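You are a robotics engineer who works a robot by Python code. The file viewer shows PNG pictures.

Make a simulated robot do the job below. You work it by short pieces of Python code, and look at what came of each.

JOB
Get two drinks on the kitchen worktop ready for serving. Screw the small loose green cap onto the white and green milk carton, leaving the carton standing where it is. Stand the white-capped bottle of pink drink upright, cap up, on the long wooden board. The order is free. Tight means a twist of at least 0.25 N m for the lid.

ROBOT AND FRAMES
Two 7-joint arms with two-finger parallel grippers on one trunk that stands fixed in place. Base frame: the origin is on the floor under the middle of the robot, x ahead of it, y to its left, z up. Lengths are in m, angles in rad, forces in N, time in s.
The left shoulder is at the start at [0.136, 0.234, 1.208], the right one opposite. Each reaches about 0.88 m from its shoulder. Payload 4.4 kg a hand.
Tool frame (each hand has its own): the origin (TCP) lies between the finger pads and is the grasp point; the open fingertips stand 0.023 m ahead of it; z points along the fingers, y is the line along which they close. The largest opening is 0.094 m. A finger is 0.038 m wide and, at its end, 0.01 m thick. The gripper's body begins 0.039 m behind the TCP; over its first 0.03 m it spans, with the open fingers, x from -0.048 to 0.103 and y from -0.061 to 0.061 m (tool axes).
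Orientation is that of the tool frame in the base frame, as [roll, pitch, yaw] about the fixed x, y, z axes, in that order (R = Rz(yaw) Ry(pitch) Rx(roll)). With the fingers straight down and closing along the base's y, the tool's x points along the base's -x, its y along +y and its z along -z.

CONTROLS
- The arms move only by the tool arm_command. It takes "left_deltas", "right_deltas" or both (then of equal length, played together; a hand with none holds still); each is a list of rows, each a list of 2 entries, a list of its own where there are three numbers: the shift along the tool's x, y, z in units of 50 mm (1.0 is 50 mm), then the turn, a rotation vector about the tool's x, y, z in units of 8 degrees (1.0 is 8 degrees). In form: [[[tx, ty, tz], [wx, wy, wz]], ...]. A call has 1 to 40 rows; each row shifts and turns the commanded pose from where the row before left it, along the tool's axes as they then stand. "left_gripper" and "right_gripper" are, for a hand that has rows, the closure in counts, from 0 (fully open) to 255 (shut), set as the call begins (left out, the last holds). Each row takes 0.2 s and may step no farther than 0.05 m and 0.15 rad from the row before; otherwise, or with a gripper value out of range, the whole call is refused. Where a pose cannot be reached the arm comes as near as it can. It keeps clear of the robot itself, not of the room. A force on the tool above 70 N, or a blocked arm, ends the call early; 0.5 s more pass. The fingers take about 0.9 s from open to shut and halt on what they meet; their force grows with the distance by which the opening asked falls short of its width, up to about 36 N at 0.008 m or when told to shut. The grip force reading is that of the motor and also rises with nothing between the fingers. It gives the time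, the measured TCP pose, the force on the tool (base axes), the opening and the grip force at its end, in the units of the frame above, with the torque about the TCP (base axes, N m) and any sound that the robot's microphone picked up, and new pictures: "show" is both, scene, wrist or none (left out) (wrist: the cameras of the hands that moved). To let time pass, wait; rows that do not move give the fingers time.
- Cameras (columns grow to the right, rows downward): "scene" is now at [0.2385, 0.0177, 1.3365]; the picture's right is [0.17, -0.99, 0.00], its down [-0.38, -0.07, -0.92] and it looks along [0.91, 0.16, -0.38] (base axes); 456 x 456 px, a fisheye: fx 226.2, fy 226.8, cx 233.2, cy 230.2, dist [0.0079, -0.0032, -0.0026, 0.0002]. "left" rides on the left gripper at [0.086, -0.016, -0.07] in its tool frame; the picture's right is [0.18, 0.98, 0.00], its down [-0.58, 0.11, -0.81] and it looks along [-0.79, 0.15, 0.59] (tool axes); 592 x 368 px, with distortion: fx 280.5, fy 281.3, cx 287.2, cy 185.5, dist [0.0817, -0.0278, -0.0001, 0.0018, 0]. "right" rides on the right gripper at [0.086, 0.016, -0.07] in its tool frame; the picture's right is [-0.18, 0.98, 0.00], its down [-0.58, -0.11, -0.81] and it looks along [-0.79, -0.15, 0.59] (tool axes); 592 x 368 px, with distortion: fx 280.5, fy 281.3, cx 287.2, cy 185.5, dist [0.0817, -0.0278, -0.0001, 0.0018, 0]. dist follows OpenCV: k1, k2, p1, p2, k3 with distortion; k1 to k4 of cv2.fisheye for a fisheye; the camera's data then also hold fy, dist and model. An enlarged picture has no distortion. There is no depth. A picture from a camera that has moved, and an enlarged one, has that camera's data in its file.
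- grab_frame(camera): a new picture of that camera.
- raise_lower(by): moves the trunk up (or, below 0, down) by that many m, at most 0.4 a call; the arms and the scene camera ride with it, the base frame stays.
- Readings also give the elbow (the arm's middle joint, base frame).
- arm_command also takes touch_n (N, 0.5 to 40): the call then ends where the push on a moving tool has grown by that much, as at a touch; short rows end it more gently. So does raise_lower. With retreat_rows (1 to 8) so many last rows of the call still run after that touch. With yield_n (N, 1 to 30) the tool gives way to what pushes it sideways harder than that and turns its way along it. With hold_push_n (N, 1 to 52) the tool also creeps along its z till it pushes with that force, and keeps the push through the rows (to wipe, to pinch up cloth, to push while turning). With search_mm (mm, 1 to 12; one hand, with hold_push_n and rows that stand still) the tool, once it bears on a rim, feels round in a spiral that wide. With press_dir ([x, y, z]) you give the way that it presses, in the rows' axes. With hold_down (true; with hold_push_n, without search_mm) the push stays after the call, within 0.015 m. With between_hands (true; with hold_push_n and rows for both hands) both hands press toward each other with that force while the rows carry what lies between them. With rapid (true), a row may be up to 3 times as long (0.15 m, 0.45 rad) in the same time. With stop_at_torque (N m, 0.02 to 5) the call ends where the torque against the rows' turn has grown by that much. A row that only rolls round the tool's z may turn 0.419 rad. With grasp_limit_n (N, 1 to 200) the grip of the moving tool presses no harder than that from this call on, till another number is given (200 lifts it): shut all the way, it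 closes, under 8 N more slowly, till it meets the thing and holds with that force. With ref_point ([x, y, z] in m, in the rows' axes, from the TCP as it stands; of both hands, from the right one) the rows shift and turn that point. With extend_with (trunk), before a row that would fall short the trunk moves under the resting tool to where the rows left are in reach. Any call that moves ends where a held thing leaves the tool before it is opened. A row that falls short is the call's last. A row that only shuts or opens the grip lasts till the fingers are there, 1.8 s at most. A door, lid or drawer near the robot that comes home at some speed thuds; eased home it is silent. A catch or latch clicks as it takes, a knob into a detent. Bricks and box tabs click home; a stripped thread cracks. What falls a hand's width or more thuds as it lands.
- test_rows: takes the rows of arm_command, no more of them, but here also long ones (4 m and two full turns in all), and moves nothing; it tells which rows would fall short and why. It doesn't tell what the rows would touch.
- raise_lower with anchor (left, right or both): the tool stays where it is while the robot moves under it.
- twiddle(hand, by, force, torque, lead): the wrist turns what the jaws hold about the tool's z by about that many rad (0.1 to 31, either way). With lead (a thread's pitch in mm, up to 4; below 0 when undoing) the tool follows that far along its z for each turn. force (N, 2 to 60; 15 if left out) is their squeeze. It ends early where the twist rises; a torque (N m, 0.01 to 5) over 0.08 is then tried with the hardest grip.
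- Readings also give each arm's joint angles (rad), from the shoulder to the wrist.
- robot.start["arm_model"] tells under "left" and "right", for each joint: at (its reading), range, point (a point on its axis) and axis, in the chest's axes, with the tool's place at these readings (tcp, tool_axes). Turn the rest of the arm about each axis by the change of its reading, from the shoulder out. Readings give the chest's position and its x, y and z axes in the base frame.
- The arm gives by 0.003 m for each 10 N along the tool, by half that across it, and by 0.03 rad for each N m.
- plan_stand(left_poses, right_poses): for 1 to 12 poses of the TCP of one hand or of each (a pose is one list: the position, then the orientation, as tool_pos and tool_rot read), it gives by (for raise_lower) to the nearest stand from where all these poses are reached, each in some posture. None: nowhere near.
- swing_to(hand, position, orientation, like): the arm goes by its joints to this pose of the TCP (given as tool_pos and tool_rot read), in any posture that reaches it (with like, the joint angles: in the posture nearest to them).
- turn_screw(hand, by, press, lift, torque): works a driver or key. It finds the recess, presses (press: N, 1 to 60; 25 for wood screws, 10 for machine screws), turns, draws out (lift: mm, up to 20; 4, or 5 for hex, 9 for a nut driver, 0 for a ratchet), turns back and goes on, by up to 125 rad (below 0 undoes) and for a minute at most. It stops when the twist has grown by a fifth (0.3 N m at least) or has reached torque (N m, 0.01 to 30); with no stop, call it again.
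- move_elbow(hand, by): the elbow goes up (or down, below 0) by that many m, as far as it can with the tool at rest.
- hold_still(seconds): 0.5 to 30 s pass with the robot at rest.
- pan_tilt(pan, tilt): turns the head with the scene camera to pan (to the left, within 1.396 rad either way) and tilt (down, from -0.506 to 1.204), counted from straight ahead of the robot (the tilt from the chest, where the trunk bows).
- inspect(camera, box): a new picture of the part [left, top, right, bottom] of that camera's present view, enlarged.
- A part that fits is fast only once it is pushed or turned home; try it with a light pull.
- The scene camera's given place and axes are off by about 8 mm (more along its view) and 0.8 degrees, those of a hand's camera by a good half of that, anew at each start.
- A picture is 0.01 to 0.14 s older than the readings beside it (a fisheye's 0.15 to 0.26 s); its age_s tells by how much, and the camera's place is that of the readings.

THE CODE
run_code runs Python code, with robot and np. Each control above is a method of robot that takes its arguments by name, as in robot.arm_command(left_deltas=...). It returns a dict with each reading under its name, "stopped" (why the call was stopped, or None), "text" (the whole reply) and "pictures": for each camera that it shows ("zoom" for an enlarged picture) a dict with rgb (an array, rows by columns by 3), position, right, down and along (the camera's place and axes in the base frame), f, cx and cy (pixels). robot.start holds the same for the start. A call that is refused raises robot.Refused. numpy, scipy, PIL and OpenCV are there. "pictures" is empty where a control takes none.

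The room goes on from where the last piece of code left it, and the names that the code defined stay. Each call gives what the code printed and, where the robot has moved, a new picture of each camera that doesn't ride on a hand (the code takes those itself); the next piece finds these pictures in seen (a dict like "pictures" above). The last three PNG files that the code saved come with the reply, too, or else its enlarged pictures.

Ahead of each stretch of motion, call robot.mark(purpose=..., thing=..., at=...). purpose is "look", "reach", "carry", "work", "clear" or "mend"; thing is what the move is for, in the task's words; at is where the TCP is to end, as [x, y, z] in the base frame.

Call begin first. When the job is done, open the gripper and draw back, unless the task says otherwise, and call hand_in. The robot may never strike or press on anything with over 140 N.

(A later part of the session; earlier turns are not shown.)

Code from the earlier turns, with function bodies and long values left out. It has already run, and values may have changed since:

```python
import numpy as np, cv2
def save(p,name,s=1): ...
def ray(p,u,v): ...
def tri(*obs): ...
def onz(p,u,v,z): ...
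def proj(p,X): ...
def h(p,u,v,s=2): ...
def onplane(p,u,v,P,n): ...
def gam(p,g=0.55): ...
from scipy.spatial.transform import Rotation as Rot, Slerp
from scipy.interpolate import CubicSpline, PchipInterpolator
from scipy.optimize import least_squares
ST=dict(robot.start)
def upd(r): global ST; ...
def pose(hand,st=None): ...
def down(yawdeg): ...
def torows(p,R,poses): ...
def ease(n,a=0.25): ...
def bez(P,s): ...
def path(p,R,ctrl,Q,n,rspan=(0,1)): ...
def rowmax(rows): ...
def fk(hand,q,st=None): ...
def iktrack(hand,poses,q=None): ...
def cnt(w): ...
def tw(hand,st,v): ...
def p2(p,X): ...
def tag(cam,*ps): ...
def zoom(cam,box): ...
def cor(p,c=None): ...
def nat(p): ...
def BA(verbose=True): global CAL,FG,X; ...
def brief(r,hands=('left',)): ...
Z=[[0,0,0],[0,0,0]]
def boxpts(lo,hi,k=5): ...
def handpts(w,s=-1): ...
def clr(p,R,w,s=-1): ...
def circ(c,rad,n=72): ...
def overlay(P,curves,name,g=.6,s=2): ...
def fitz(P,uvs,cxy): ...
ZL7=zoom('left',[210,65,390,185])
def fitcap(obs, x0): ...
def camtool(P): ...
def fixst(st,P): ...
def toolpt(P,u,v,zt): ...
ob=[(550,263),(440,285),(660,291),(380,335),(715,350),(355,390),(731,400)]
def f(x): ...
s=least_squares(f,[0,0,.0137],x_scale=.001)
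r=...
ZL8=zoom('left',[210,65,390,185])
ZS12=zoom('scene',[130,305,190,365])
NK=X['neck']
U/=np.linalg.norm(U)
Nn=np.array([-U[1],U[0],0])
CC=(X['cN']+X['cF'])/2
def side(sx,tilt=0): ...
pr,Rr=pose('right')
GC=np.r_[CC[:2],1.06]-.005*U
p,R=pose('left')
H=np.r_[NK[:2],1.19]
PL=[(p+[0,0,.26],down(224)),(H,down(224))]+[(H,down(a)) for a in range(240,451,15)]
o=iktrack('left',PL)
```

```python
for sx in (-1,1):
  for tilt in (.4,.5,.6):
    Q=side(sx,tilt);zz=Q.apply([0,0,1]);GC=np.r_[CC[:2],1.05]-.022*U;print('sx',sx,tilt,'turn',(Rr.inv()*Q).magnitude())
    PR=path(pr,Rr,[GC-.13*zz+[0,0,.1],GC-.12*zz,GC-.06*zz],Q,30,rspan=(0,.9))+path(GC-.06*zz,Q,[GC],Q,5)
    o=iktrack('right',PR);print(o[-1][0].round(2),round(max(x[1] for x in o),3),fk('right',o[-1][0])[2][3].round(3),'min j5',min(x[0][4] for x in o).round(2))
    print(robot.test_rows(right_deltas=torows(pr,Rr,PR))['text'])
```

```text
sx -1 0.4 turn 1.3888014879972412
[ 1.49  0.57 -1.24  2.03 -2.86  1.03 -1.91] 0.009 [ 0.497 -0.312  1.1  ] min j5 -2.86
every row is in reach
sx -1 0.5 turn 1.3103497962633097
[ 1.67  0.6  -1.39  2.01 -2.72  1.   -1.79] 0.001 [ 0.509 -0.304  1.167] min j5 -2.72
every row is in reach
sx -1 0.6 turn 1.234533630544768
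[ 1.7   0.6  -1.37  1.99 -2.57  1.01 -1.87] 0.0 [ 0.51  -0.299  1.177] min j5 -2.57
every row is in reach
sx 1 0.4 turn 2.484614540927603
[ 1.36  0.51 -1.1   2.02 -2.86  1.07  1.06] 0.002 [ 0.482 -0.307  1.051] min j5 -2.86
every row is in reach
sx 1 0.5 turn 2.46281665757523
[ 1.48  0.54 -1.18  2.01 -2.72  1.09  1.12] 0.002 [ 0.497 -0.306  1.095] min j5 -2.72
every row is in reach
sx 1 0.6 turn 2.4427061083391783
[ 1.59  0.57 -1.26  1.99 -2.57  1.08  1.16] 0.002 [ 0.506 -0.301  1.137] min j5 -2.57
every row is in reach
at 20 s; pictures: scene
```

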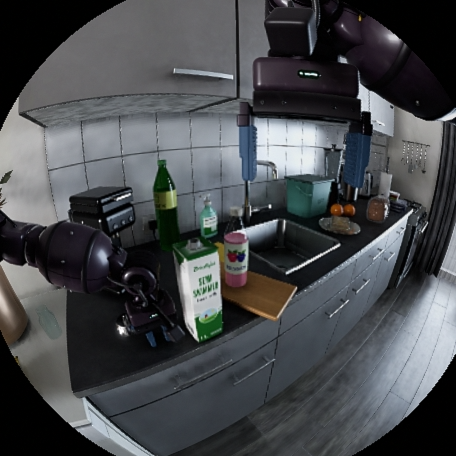

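```python
from scipy.spatial import cKDTree
p,R=pose('left');pr,Rr=pose('right')
n=38;H=np.r_[NK[:2],1.187]
pl=path(p,R,[p+.012*Nn+[0,0,.1],p+.012*Nn+[0,0,.27],p+[0,0,.29],H+[-.01,.015,.03],H],R,400)
pts=np.array([p]+[x[0] for x in pl]);Ls=np.r_[0,np.cumsum(np.linalg.norm(np.diff(pts,axis=0),axis=1))]
s1=Ls[np.argmax(pts[:,2]>1.13)]
sf=PchipInterpolator([0,1,2,8,12,22,n],[0,.01,.035,s1,s1+.06,s1+.13,Ls[-1]])
dy=np.r_[np.zeros(8),[.3,.65],np.ones(26),[.65,.3]];yaw=224.2+np.cumsum(dy)/dy.sum()*(455-224.2)
PL=[(np.array([np.interp(sf(i+1),Ls,pts[:,k]) for k in range(3)]),down(yaw[i])) for i in range(n)]
QR=side(-1,.47);zz=QR.apply([0,0,1]);GC=np.r_[CC[:2],1.05]-.024*U
PR=path(pr,Rr,[GC-.13*U+[0,0,.12],GC-.13*U+[0,0,.02],GC-.07*U+[0,0,.008],GC],QR,n,rspan=(0,.72))
for i in range(n):
    a=PL[i][0]+PL[i][1].apply(handpts(.026));b=PR[i][0]+PR[i][1].apply(handpts(.094,1))
    print(i,PL[i][0].round(3),round(yaw[i]),*clr(*PL[i],.026),'|',PR[i][0].round(3),*clr(*PR[i],.094,1),round(cKDTree(a).query(b)[0].min(),3))
rl=torows(p,R,PL);rr=torows(pr,Rr,PR);print(rowmax(rl),rowmax(rr))
print(robot.test_rows(left_deltas=rl,right_deltas=rr)['text'])
```

```text
0 [0.53  0.249 0.955] 224 0.019 0.184 | [ 0.459 -0.011  1.315] 0.182 0.306 0.204
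1 [0.528 0.25  0.98 ] 224 0.021 0.186 | [ 0.459 -0.01   1.313] 0.181 0.305 0.187
2 [0.527 0.251 1.005] 224 0.023 0.187 | [ 0.46  -0.009  1.31 ] 0.178 0.303 0.171
3 [0.526 0.252 1.033] 224 0.024 0.189 | [ 0.46  -0.008  1.306] 0.174 0.301 0.158
4 [0.526 0.252 1.06 ] 224 0.025 0.195 | [ 0.461 -0.005  1.3  ] 0.17 0.299 0.148
5 [0.526 0.252 1.086] 224 0.024 0.202 | [ 0.462 -0.003  1.294] 0.164 0.296 0.129
6 [0.526 0.251 1.11 ] 224 0.023 0.205 | [ 0.463 -0.     1.286] 0.158 0.293 0.106
7 [0.527 0.249 1.13 ] 224 0.026 0.203 | [0.465 0.003 1.277] 0.15 0.29 0.088
8 [0.529 0.247 1.148] 227 0.038 0.203 | [0.466 0.007 1.266] 0.142 0.286 0.074
9 [0.531 0.244 1.164] 232 0.038 0.205 | [0.468 0.01  1.255] 0.133 0.282 0.065
10 [0.534 0.24  1.177] 240 0.032 0.206 | [0.469 0.014 1.243] 0.124 0.278 0.061
11 [0.537 0.236 1.188] 249 0.027 0.202 | [0.471 0.018 1.231] 0.116 0.274 0.058
12 [0.54  0.231 1.196] 257 0.027 0.197 | [0.472 0.022 1.219] 0.108 0.267 0.062
13 [0.543 0.226 1.202] 265 0.028 0.192 | [0.474 0.025 1.208] 0.101 0.26 0.076
14 [0.547 0.22  1.207] 273 0.03 0.186 | [0.476 0.029 1.196] 0.094 0.254 0.095
15 [0.551 0.214 1.21 ] 282 0.033 0.172 | [0.478 0.032 1.184] 0.089 0.247 0.1
16 [0.555 0.208 1.211] 290 0.034 0.16 | [0.479 0.036 1.172] 0.084 0.241 0.098
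17 [0.558 0.202 1.212] 298 0.035 0.149 | [0.482 0.039 1.161] 0.08 0.235 0.098
18 [0.562 0.197 1.212] 307 0.035 0.14 | [0.484 0.043 1.149] 0.078 0.229 0.1
19 [0.565 0.192 1.211] 315 0.034 0.134 | [0.487 0.047 1.137] 0.076 0.22 0.102
20 [0.567 0.188 1.21 ] 323 0.033 0.131 | [0.49  0.051 1.126] 0.073 0.211 0.102
21 [0.569 0.185 1.209] 331 0.032 0.131 | [0.493 0.055 1.115] 0.07 0.202 0.103
22 [0.571 0.182 1.208] 340 0.031 0.129 | [0.497 0.06  1.104] 0.065 0.192 0.105
23 [0.573 0.179 1.206] 348 0.029 0.127 | [0.502 0.066 1.094] 0.06 0.183 0.108
24 [0.575 0.176 1.205] 356 0.028 0.127 | [0.507 0.072 1.085] 0.054 0.172 0.111
25 [0.577 0.173 1.203] 364 0.026 0.13 | [0.514 0.078 1.077] 0.046 0.162 0.115
26 [0.579 0.17  1.202] 373 0.025 0.135 | [0.521 0.086 1.07 ] 0.036 0.153 0.11
27 [0.58  0.168 1.2  ] 381 0.023 0.142 | [0.528 0.094 1.064] 0.026 0.143 0.105
28 [0.582 0.165 1.198] 389 0.021 0.139 | [0.536 0.102 1.06 ] 0.016 0.134 0.1
29 [0.583 0.163 1.196] 398 0.019 0.135 | [0.544 0.11  1.057] 0.011 0.126 0.096
30 [0.584 0.161 1.195] 406 0.018 0.133 | [0.55  0.116 1.055] 0.011 0.118 0.091
31 [0.585 0.16  1.193] 414 0.016 0.132 | [0.556 0.122 1.053] 0.011 0.112 0.084
32 [0.586 0.159 1.191] 422 0.014 0.133 | [0.561 0.128 1.052] 0.011 0.107 0.078
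33 [0.587 0.158 1.19 ] 431 0.013 0.135 | [0.565 0.132 1.051] 0.011 0.103 0.074
34 [0.587 0.157 1.189] 439 0.012 0.133 | [0.569 0.135 1.051] 0.011 0.1 0.071
35 [0.588 0.156 1.188] 447 0.011 0.129 | [0.571 0.137 1.05 ] 0.011 0.098 0.068
36 [0.588 0.156 1.187] 453 0.01 0.127 | [0.572 0.139 1.05 ] 0.01 0.096 0.066
37 [0.588 0.156 1.187] 455 0.01 0.126 | [0.573 0.139 1.05 ] 0.009 0.096 0.065
(np.float64(0.0272), np.float64(0.144)) (np.float64(0.0124), np.float64(0.065))
every row is in reach
at 20 s; pictures: scene
```

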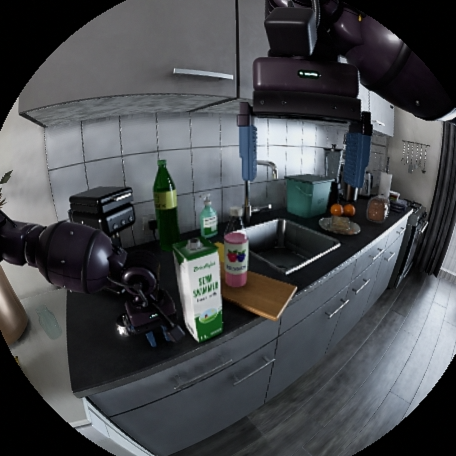

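```python
PR=path(pr,Rr,[GC-.12*U+[0,0,.12],GC-.11*U+[0,0,.02],GC-.055*U+[0,0,.008]],QR,n,rspan=(0,.85))
print(min(clr(*x,.094,1)[0] for x in PR),min(cKDTree(PL[i][0]+PL[i][1].apply(handpts(.026))).query(PR[i][0]+PR[i][1].apply(handpts(.094,1)))[0].min() for i in range(n)))
rr=torows(pr,Rr,PR)
tx=robot.test_rows(left_deltas=rl,right_deltas=rr)['text'];print(tx);assert 'every row' in tx
robot.mark(purpose='carry',thing='small loose green cap to the milk carton (right hand comes to steady the carton)',at=[float(x) for x in H])
r=upd(robot.arm_command(left_deltas=rl,right_deltas=rr,show='wrist'));brief(r,('left','right'))
L9=r['pictures']['left'];R9=r['pictures']['right'];tag('left',L9);tag('right',R9);ST9=dict(ST)
print(PR[-1][0],QR.as_euler('xyz'),H)
ZS13=zoom('scene',[140,170,320,350])
save(gam(L9,.7),'a.png',2);save(R9,'b.png',2);save(gam(ZS13,.7),'c.png',2)
```

```text
0.019 0.05440067960019925
every row is in reach
t 28.5 stopped None
left [0.5879, 0.1564, 1.1873] [-3.141, -0.001, 1.659] F [0.6, -0.5, 0.6] T [-0.03, 0.02, 0.02] w 0.026 g 35.3 q [2.286, 1.173, -1.758, 1.871, -1.08, 1.405, 2.709]
right [0.5346, 0.0997, 1.0572] [3.139, 1.098, -2.352] F [-0.6, 0.2, 0.3] T [0.01, -0.01, -0.01] w 0.0939 g 0.0 q [1.663, 0.707, -1.419, 2.21, -2.8, 1.065, -1.691]
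  | left joints allow a turn about the tool's z of: [5.76, -0.349]
  | right joints allow a turn about the tool's z of: [5.76, -1.571]
[0.53408485 0.09985763 1.058     ] [-3.14159265  1.10079633 -2.34702882] [0.58795726 0.15591385 1.187     ]
at 28 s; pictures: scene, a.png, b.png, c.png
```

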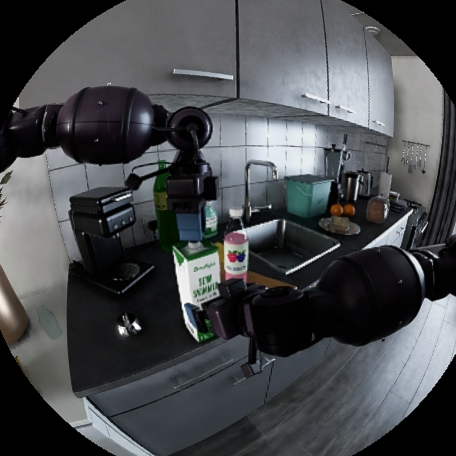

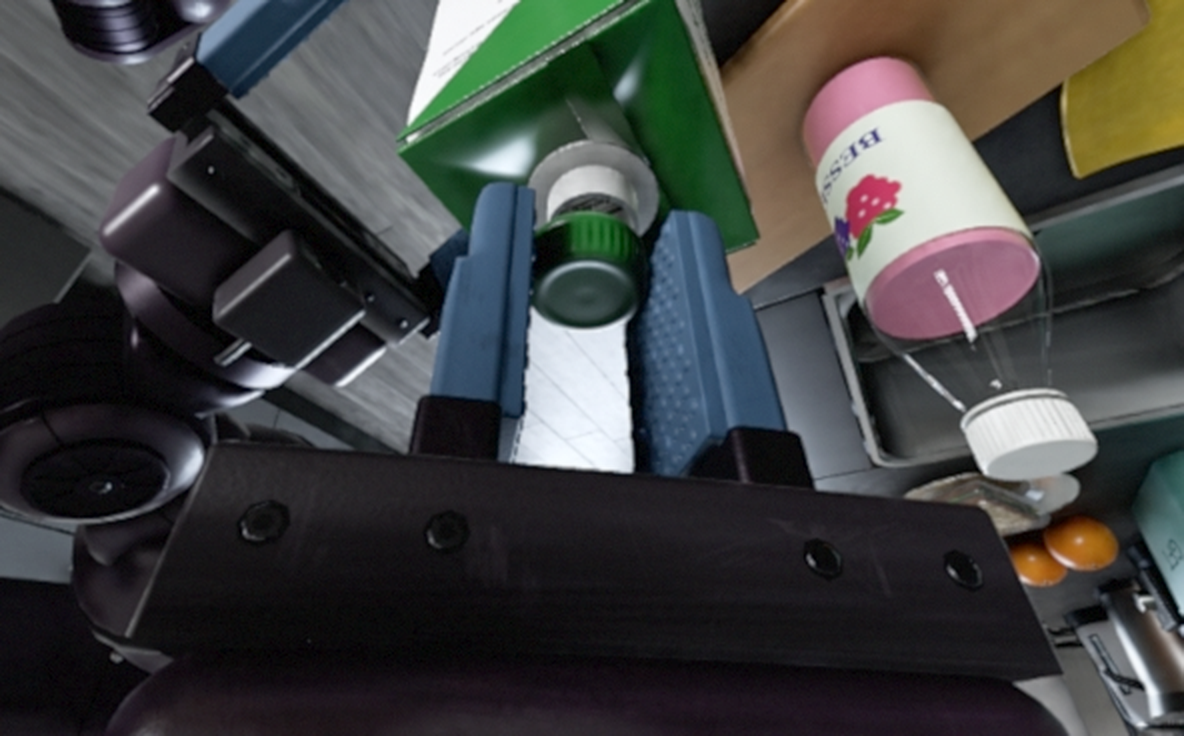

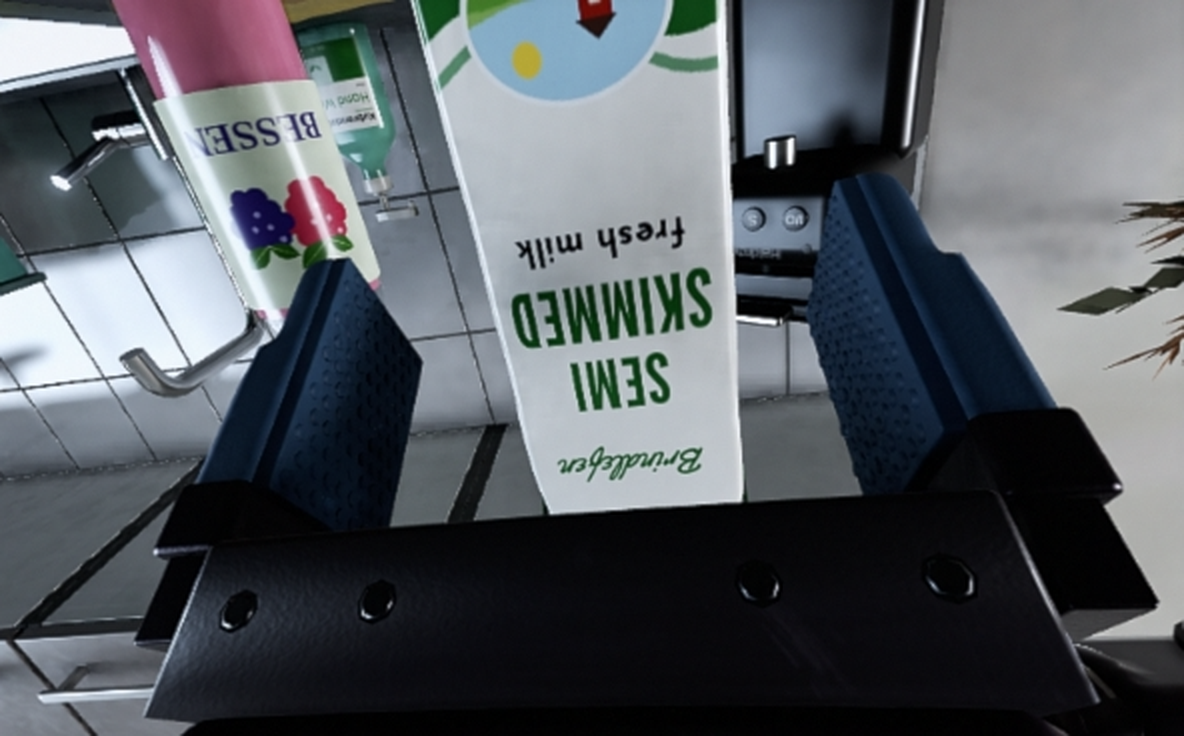

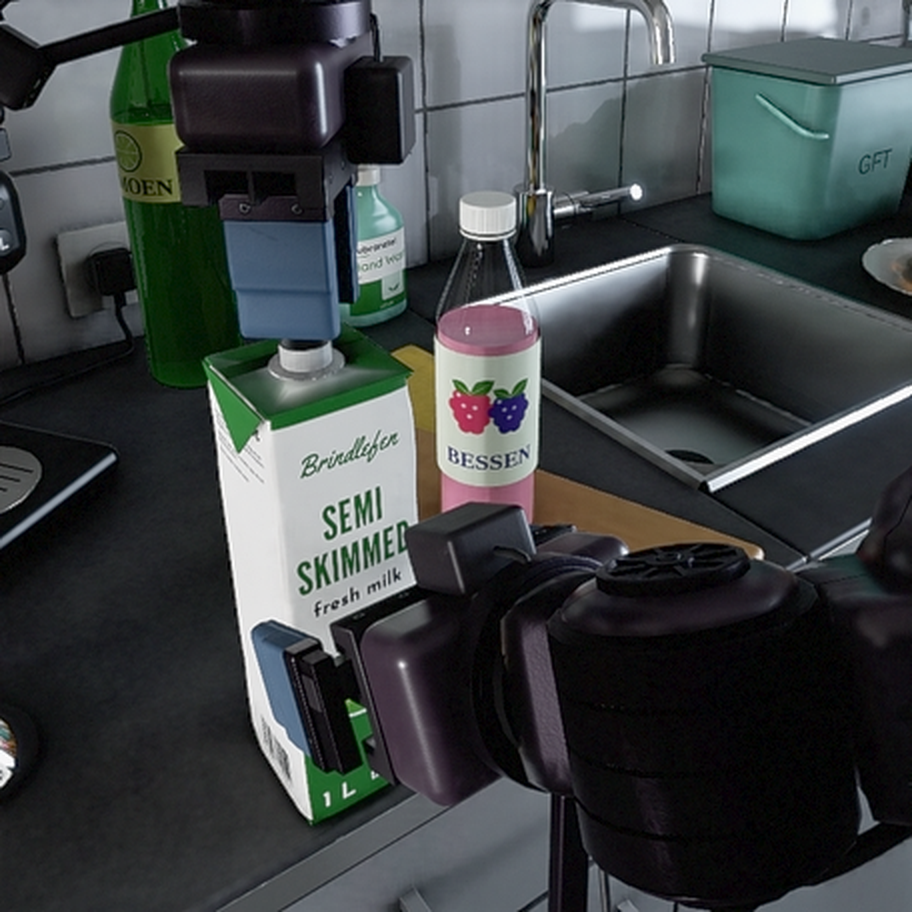

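```python
pr2,Rr2=camtool(R9)
for uv in [(482,268),(734,228),(445,120),(729,110),(523,440),(742,440)]:
    q=onplane(*h(cor(R9),*uv),CC-.031*U,U);print(round((q-CC)@Nn,4),round(q[2],3),'in tool y',Rr2.inv().apply(q-pr2)[1].round(4))
print((pr2-CC)@Nn,(pose('right')[0]-CC)@Nn)
ZL9=zoom('left',[205,55,395,175]);ZS14=zoom('scene',[166,205,226,265])
pl,Rl=camtool(ZL9);print(pl)
cv=[circ(NK,.011),circ(NK-[0,0,.011],.0165),circ(pl-[0,0,.024],.0135)]
overlay(ZL9,cv,'a.png');overlay(ZS14,cv,'b.png')
```

```text
-0.0315 1.048 in tool y -0.032
0.0357 1.047 in tool y 0.0351
-0.0312 1.011 in tool y -0.0318
0.0353 1.02 in tool y 0.0348
-0.0322 1.105 in tool y -0.0327
0.0355 1.112 in tool y 0.035
0.0006560268062104528 -0.0004780281394974838
[0.58777097 0.15602782 1.18821824]
at 28 s; pictures: a.png, b.png
```

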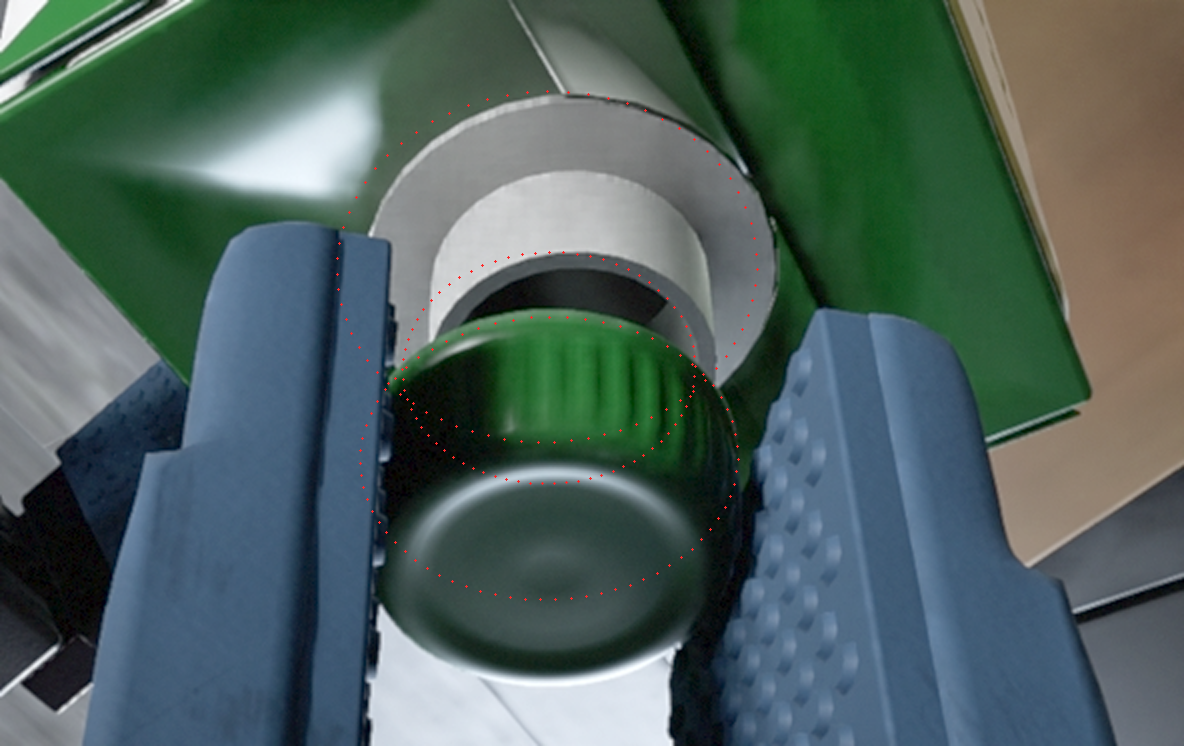

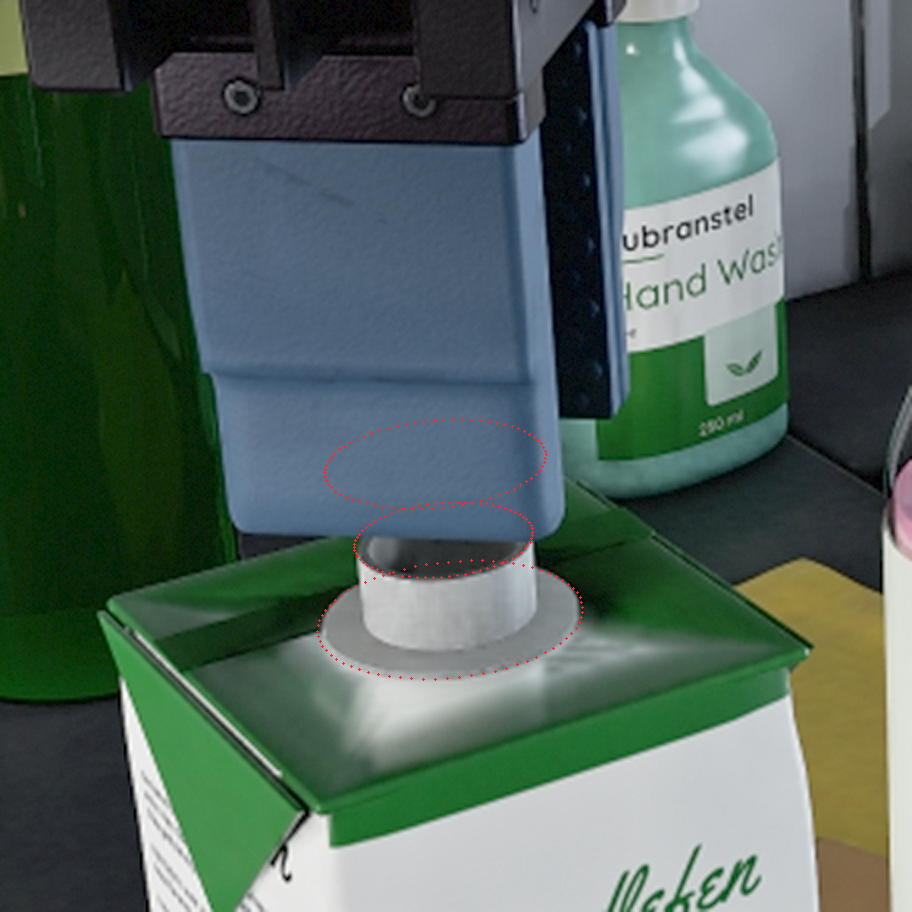

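```python
pr,Rr=pose('right');tg=pr+.055*U+.0012*Nn-[0,0,.007]
robot.mark(purpose='reach',thing='white and green milk carton (to steady it)',at=[float(x) for x in tg])
r=upd(robot.arm_command(right_deltas=torows(pr,Rr,path(pr,Rr,[tg],Rr,6)),right_gripper=cnt(.086)));brief(r,('right',))
if r['stopped'] is None and np.linalg.norm(r['right_force'])<2.5:
    r=upd(robot.arm_command(right_deltas=[Z],right_gripper=255,grasp_limit_n=16,show='wrist'));brief(r,('left','right'))
    save(r['pictures']['right'],'c.png',2)
ZL10=zoom('left',[205,55,395,175]);ZS15=zoom('scene',[166,205,226,265]);ST10=dict(ST)
overlay(ZL10,cv,'a.png');overlay(ZS15,cv,'b.png')
```

```text
t 30.0 stopped None
right [0.5714, 0.1393, 1.0502] [3.139, 1.098, -2.352] F [-0.6, -0.3, 0.4] T [-0.01, -0.02, 0.0] w 0.086 g 0.0 q [1.682, 0.607, -1.422, 2.021, -2.777, 0.986, -1.728]
  | right joints allow a turn about the tool's z of: [5.585, -1.745]
t 31.7 stopped None
left [0.5875, 0.1561, 1.1878] [-3.141, -0.001, 1.657] F [0.4, 0.2, -0.9] T [0.01, -0.01, 0.01] w 0.026 g 36.4 q [2.286, 1.173, -1.758, 1.871, -1.08, 1.405, 2.707]
right [0.5716, 0.1393, 1.0503] [-3.129, 1.1, -2.342] F [0.8, -2.0, 0.4] T [-0.09, -0.05, -0.04] w 0.0677 g 14.2 q [1.682, 0.606, -1.424, 2.021, -2.786, 0.991, -1.728]
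  | right joints allow a turn about the tool's z of: [5.585, -1.745]
at 32 s; pictures: scene, c.png, a.png, b.png
```

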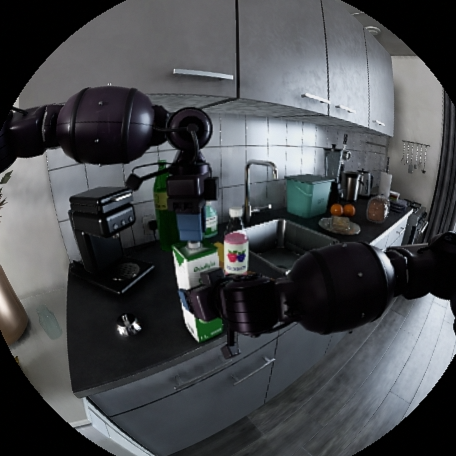

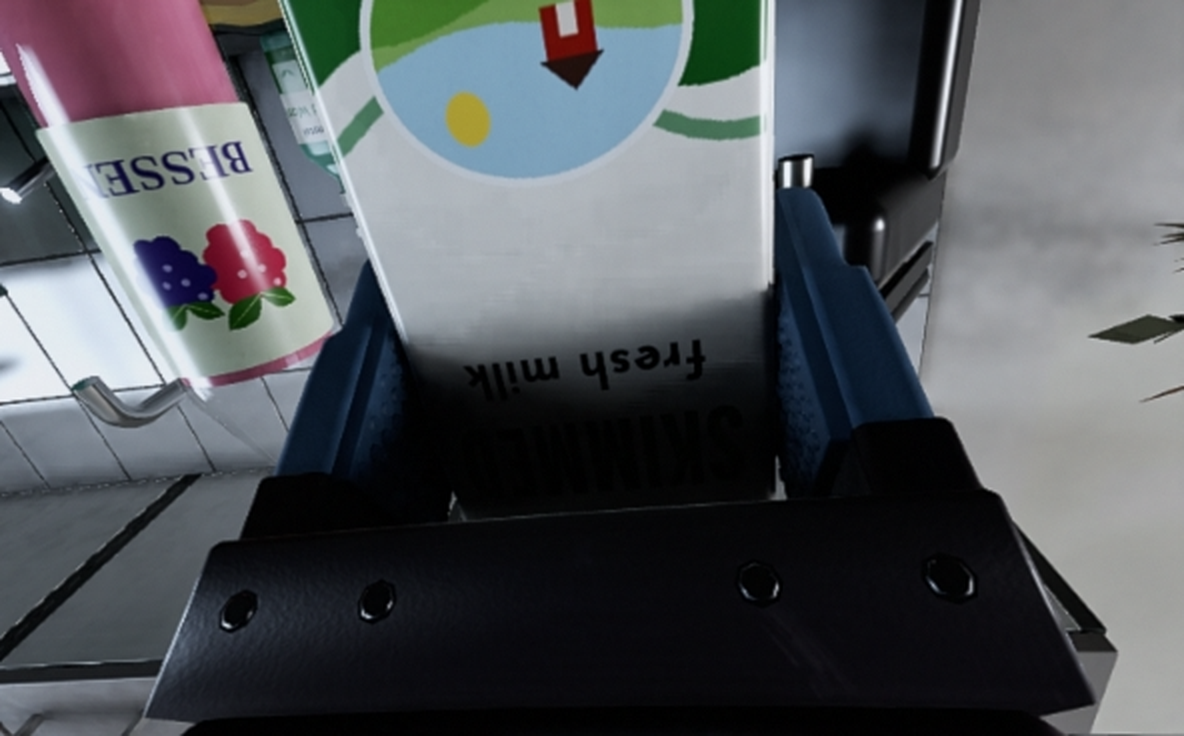

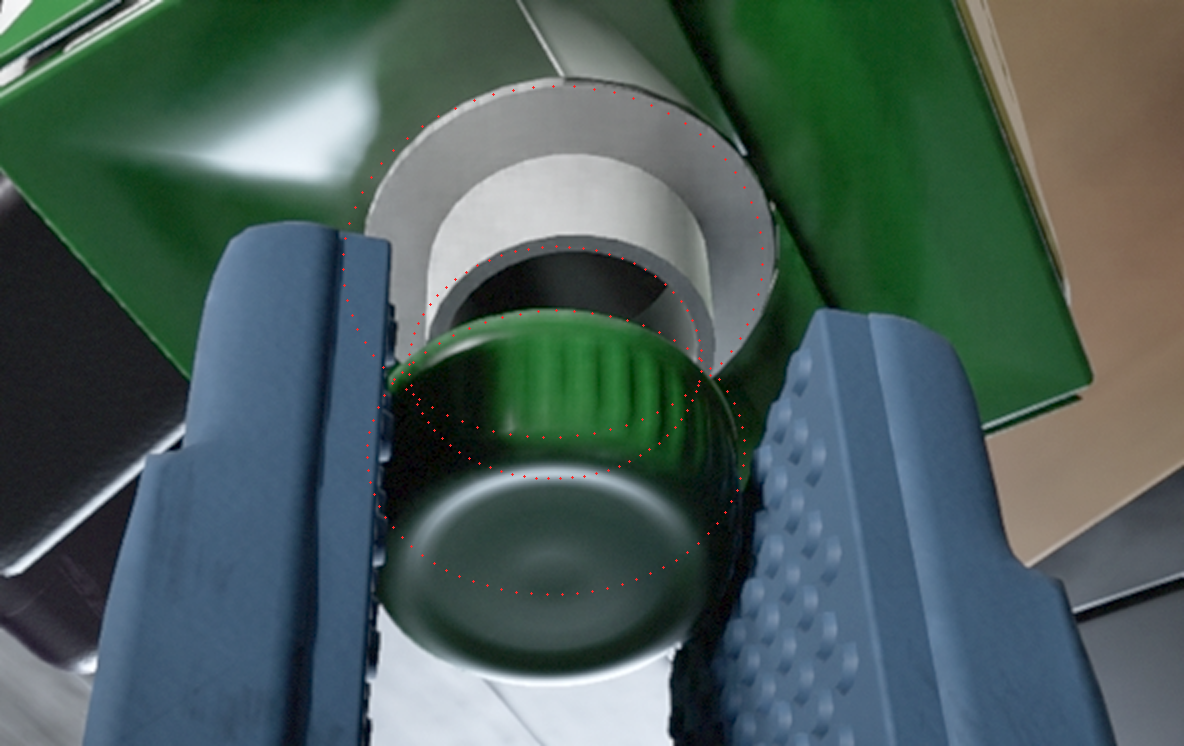

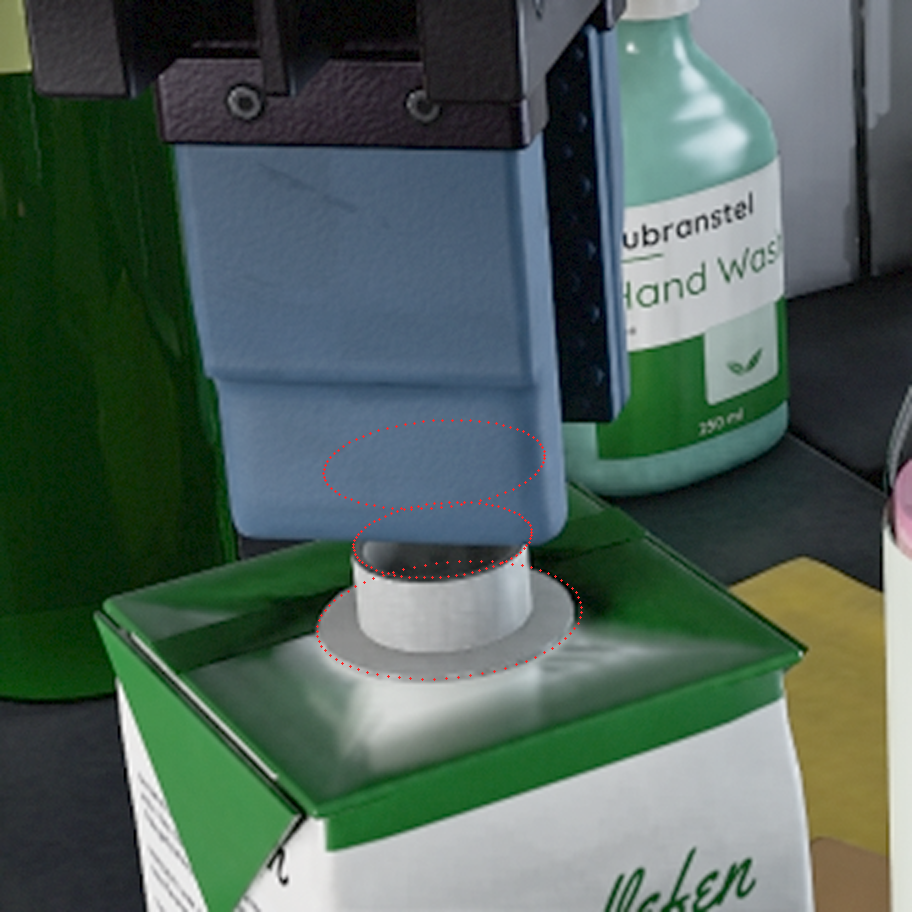

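```python
def fitring(P,uvs,zt,r=None):
    def f(x): return [np.linalg.norm(toolpt(P,u,v,zt)[:2]-x[:2])-(r or x[2]) for u,v in uvs]+[1e-6*x[2]]
    s=least_squares(f,[0,0,.013],x_scale=.001);return (s.x*1000).round(2),round(np.abs(s.fun).max()*1000,2)
capb=[(560,309),(470,326),(410,365),(650,331),(710,378),(737,430)]
fl=[(565,76),(470,99),(400,153),(367,225),(680,103),(745,158),(778,250),(760,320),(720,373)]
nt=[(575,236),(490,259),(440,305),(660,259),(705,312),(716,355)]
print('cap',fitring(ZL10,capb,.0238),fitring(ZL10,capb,.0238,.0132),toolpt(ZL10,551,577,.0128))
print('fingers',toolpt(ZL10,390,240,.023),toolpt(ZL10,818,309,.023))
for zt in (.033,.034,.035): print(zt,'top',fitring(ZL10,nt,zt),'flange',fitring(ZL10,fl,zt+.011))
pl,Rl=camtool(ZL10);S=cor(ZS15)
for v,ob in (([-.0185,.0137,.0225],(611,421)),([0,-.0265,-.034],(333.5,103.5)),([0,-.0265,.0035],(371,382))):
    print(p2(S,pl+Rl.apply(v)),ob)
for v in ([0,0,.034],[.001,0,.034],[0,.001,.034],[0,0,.035]): print(v,p2(S,pl+Rl.apply(v)),'obs',(440,541))
```

```text
cap (array([ 1.11,  0.05, 13.04]), np.float64(0.14)) (array([0.91, 0.04, 0.  ]), np.float64(0.16)) [ 0.00068676 -0.00012978  0.0128    ]
fingers [ 0.01787494 -0.01375746  0.023     ] [0.01777896 0.01410092 0.023     ]
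0.033 top (array([ 2.77,  1.18, 10.61]), np.float64(0.15)) flange (array([ 2.46,  1.38, 16.09]), np.float64(0.2))
0.034 top (array([ 1.96,  1.38, 10.71]), np.float64(0.15)) flange (array([ 1.73,  1.55, 16.23]), np.float64(0.21))
0.035 top (array([ 1.16,  1.57, 10.82]), np.float64(0.15)) flange (array([ 1.  ,  1.73, 16.37]), np.float64(0.21))
[[605.  410.3]] (611, 421)
[[331.2  75.6]] (333.5, 103.5)
[[361.7 391.7]] (371, 382)
[0, 0, 0.034] [[441.7 534.6]] obs (440, 541)
[0.001, 0, 0.034] [[433.9 534.4]] obs (440, 541)
[0, 0.001, 0.034] [[443.7 531.2]] obs (440, 541)
[0, 0, 0.035] [[442.4 541.9]] obs (440, 541)
at 32 s; pictures: none, as the robot has not moved
```

```python
robot.mark(purpose='carry',thing='small loose green cap onto the milk carton neck',at=[0.5892,0.1566,1.172])
def row(t=(0,0,0),w=(0,0,0)): return [[float(x)/.05 for x in t],[float(x)/np.radians(8) for x in w]]
r=upd(robot.arm_command(left_deltas=[row((.0002,.0009,.003)),row((.0001,.0006,.0035)),row((0,0,.002))]));brief(r,('left','right'))
ZL11=zoom('left',[205,55,395,175]);ZS16=zoom('scene',[166,205,226,265])
pl,Rl=camtool(ZL11);c=pl+Rl.apply([.0009,0,0]);print(pl)
cv=[circ([c[0],c[1],1.153],.0108),circ([c[0],c[1],1.142],.0163)]
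overlay(ZL11,cv,'a.png');overlay(ZS16,cv,'b.png')
```

```text
t 32.8 stopped None
left [0.5901, 0.1549, 1.1796] [-3.141, -0.001, 1.657] F [-1.1, -1.0, -1.4] T [0.01, -0.02, 0.03] w 0.026 g 35.9 q [2.274, 1.173, -1.761, 1.876, -1.093, 1.393, 2.707]
right [0.5717, 0.139, 1.0502] [-3.136, 1.103, -2.347] F [0.8, -0.1, 0.1] T [-0.02, 0.01, -0.01] w 0.0677 g 14.2 q [1.681, 0.607, -1.422, 2.023, -2.786, 0.99, -1.726]
  | left joints allow a turn about the tool's z of: [5.76, -0.349]
[0.58883554 0.15611738 1.17988537]
at 33 s; pictures: scene, a.png, b.png
```

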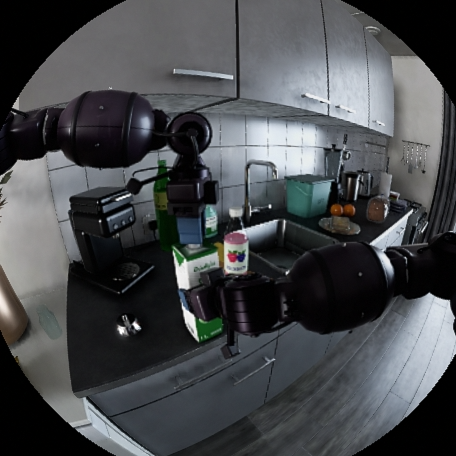

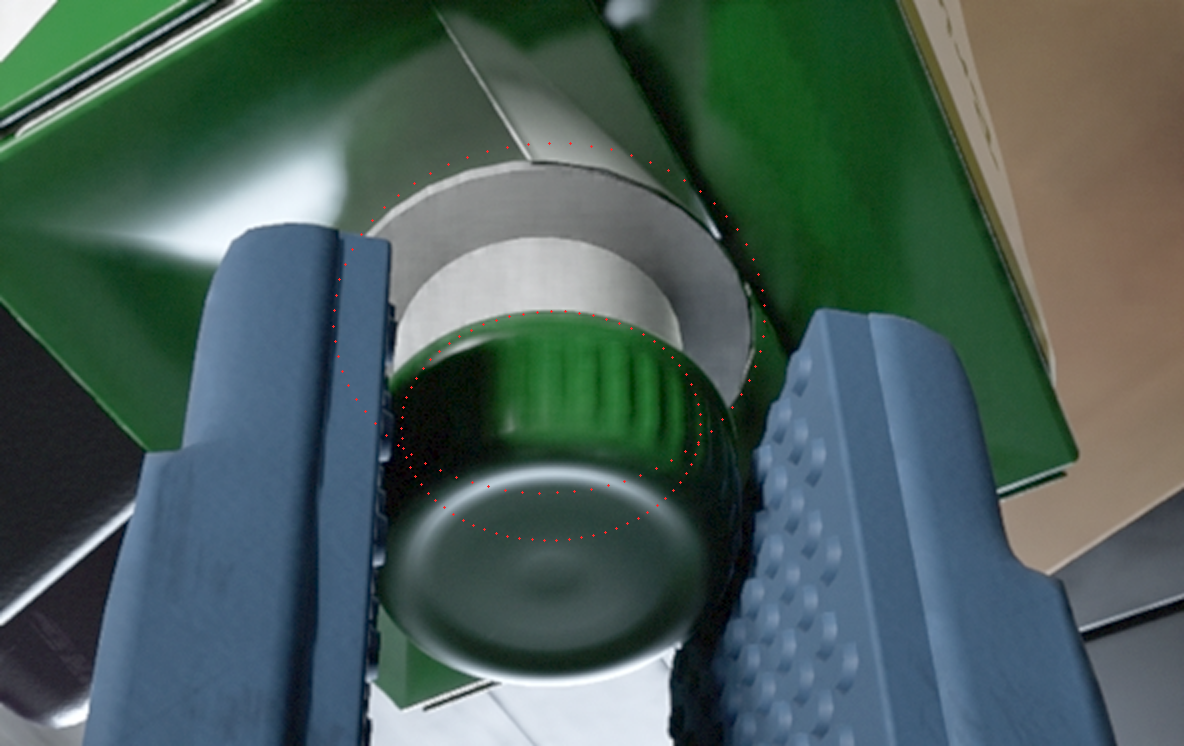

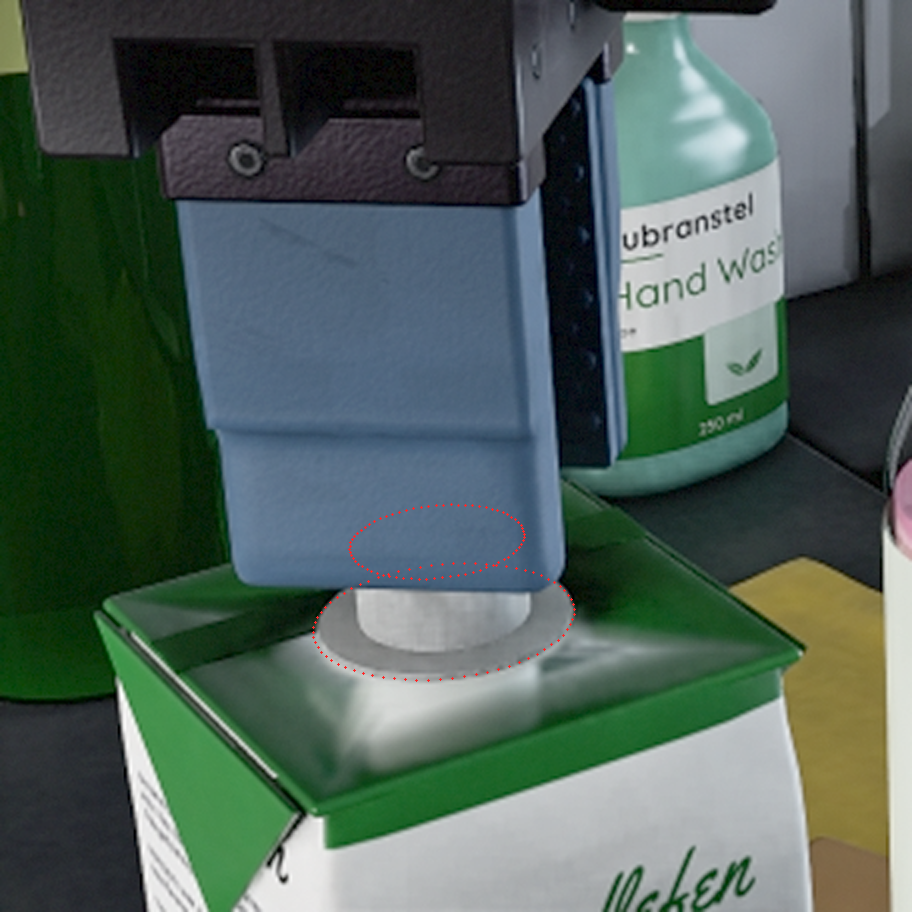

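```python
print(fitring(ZL11,[(533,160),(440,181),(375,228),(640,181),(718,238),(753,330),(735,398)],.0372))
r=upd(robot.arm_command(left_deltas=[row((-.0005,-.0007,.001))]+[row((0,0,.0015))]*9,touch_n=4));brief(r,('left','right'))
ZL12=zoom('left',[205,55,395,175]);ZS17=zoom('scene',[166,205,226,265])
pl,Rl=camtool(ZL12);c=pl+Rl.apply([.0009,0,0]);print(pl)
cv=[circ([c[0],c[1],1.1425],.0163)]
overlay(ZL12,cv,'a.png');overlay(ZS17,cv,'b.png')
```

```text
(array([ 0.02, -0.49, 16.08]), np.float64(0.09))
t 34.7 stopped stopped in row 7 (left hand): the force on the tool changed by as much as was asked; the commanded pose now lies on the row's line, as far along as the tool got
left [0.5884, 0.1564, 1.173] [3.14, -0.003, 1.657] F [1.1, 1.4, 0.1] T [0.01, -0.03, 0.0] w 0.026 g 36.0 q [2.265, 1.173, -1.763, 1.885, -1.103, 1.382, 2.716]
right [0.5715, 0.139, 1.0502] [-3.137, 1.103, -2.347] F [-0.6, -1.9, 0.6] T [0.01, 0.01, -0.08] w 0.0677 g 14.4 q [1.681, 0.607, -1.422, 2.023, -2.787, 0.99, -1.726]
  | left joints allow a turn about the tool's z of: [5.76, -0.349]
  | stopped in row 7 (left hand): the force on the tool changed by as much as was asked; the commanded pose now lies on the row's line, as far along as the tool got
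[0.58776043 0.15558072 1.1743177 ]
at 35 s; pictures: scene, a.png, b.png
```

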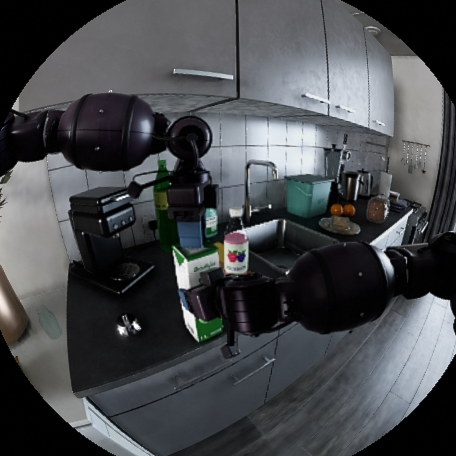

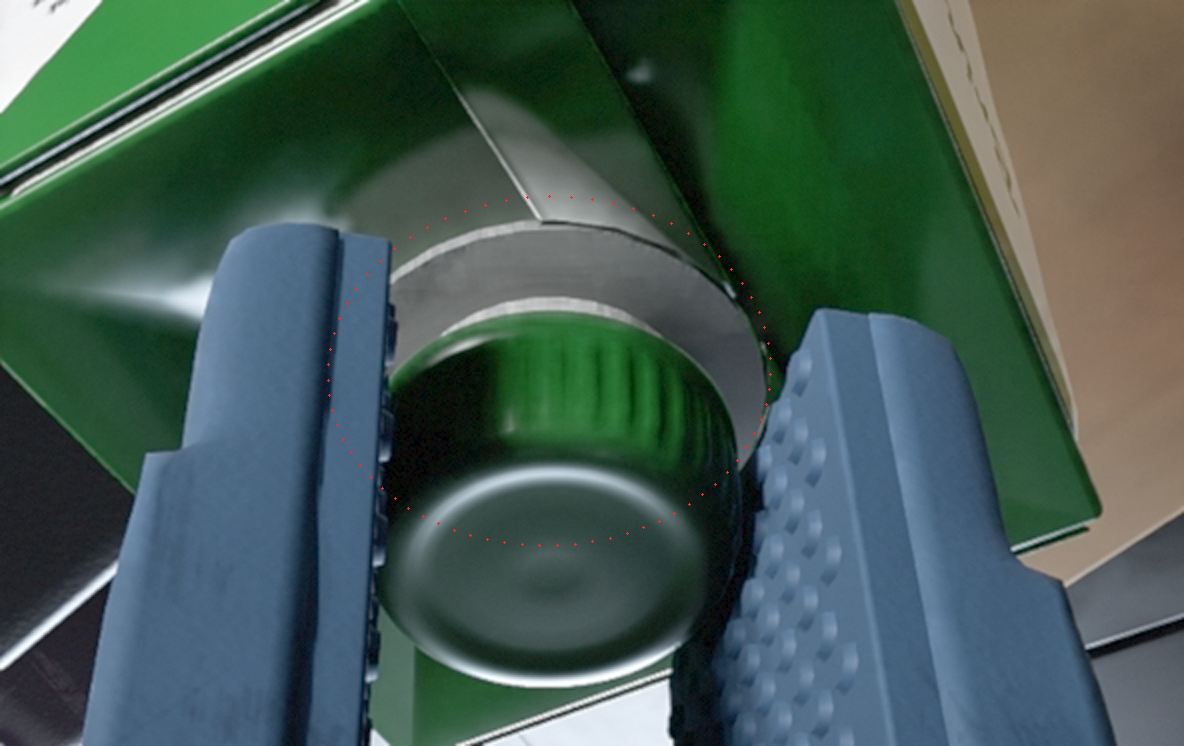

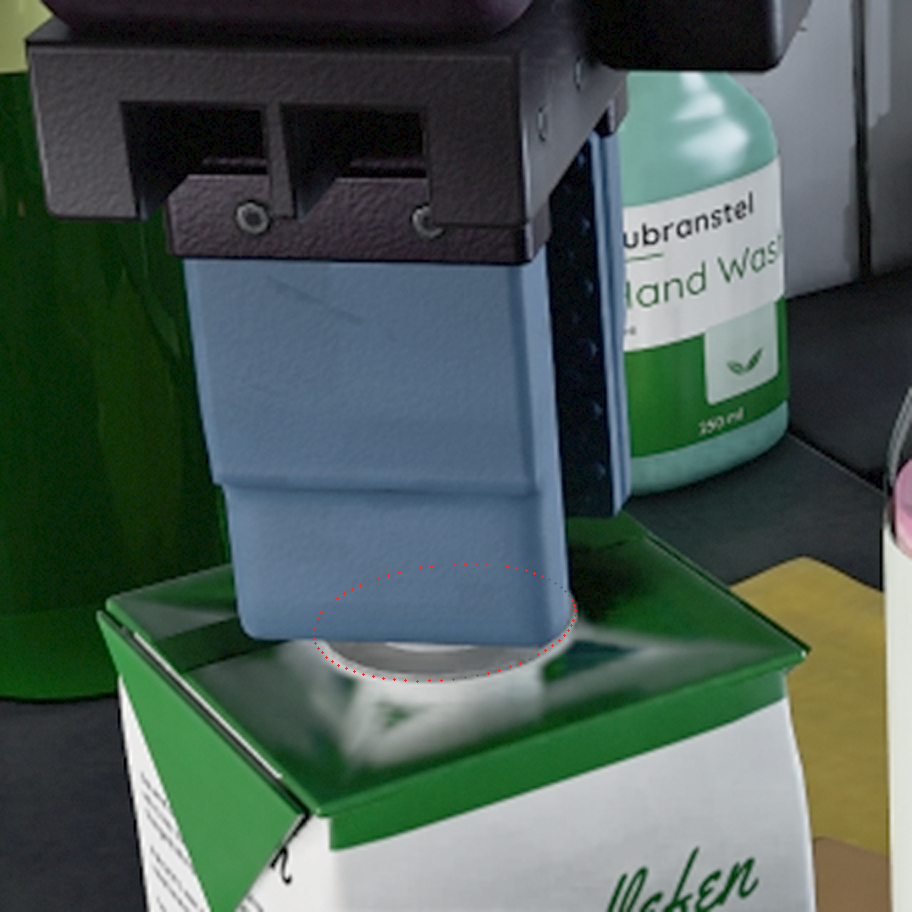

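```python
robot.mark(purpose='work',thing='small loose green cap (screw onto the milk carton)',at=[0.588,0.156,1.169])
steps=[.12,.22]+[.28]*10+[.22,.18,.15,.12]+[.1]*17+[.06];print(sum(steps),len(steps))
rows=[row(w=(0,0,a)) for a in steps]
try:
    r=robot.arm_command(left_deltas=rows,hold_push_n=5,stop_at_torque=0.15,ref_point=[.0007,0,0])
except robot.Refused as e:
    print('refused',e);r=robot.arm_command(left_deltas=rows,hold_push_n=5,stop_at_torque=0.15)
upd(r);brief(r,('left','right'))
ZL13=zoom('left',[205,55,395,175]);ZS18=zoom('scene',[166,205,226,265]);print(camtool(ZL13)[0])
overlay(ZL13,[],'a.png');overlay(ZS18,cv,'b.png')
```

```text
5.57 34
t 39.8 stopped stopped in row 24 (left hand): the torque grew by the amount asked; the commanded pose is now the measured one
left [0.5881, 0.1563, 1.1704] [3.142, 0.004, -2.74] F [0.7, 1.4, -0.4] T [-0.02, -0.03, -0.23] w 0.026 g 36.0 q [1.829, 1.141, -1.178, 1.888, -1.307, 1.686, -1.56]
right [0.5714, 0.139, 1.0502] [-3.137, 1.102, -2.345] F [-0.7, -2.1, -0.5] T [0.01, 0.0, 0.22] w 0.0677 g 14.6 q [1.681, 0.607, -1.422, 2.025, -2.787, 0.988, -1.728]
  | left joints allow a turn about the tool's z of: [1.396, -4.712]
  | stopped in row 24 (left hand): the torque grew by the amount asked; the commanded pose is now the measured one
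[0.58816928 0.15574847 1.17102053]
at 40 s; pictures: scene, a.png, b.png
```

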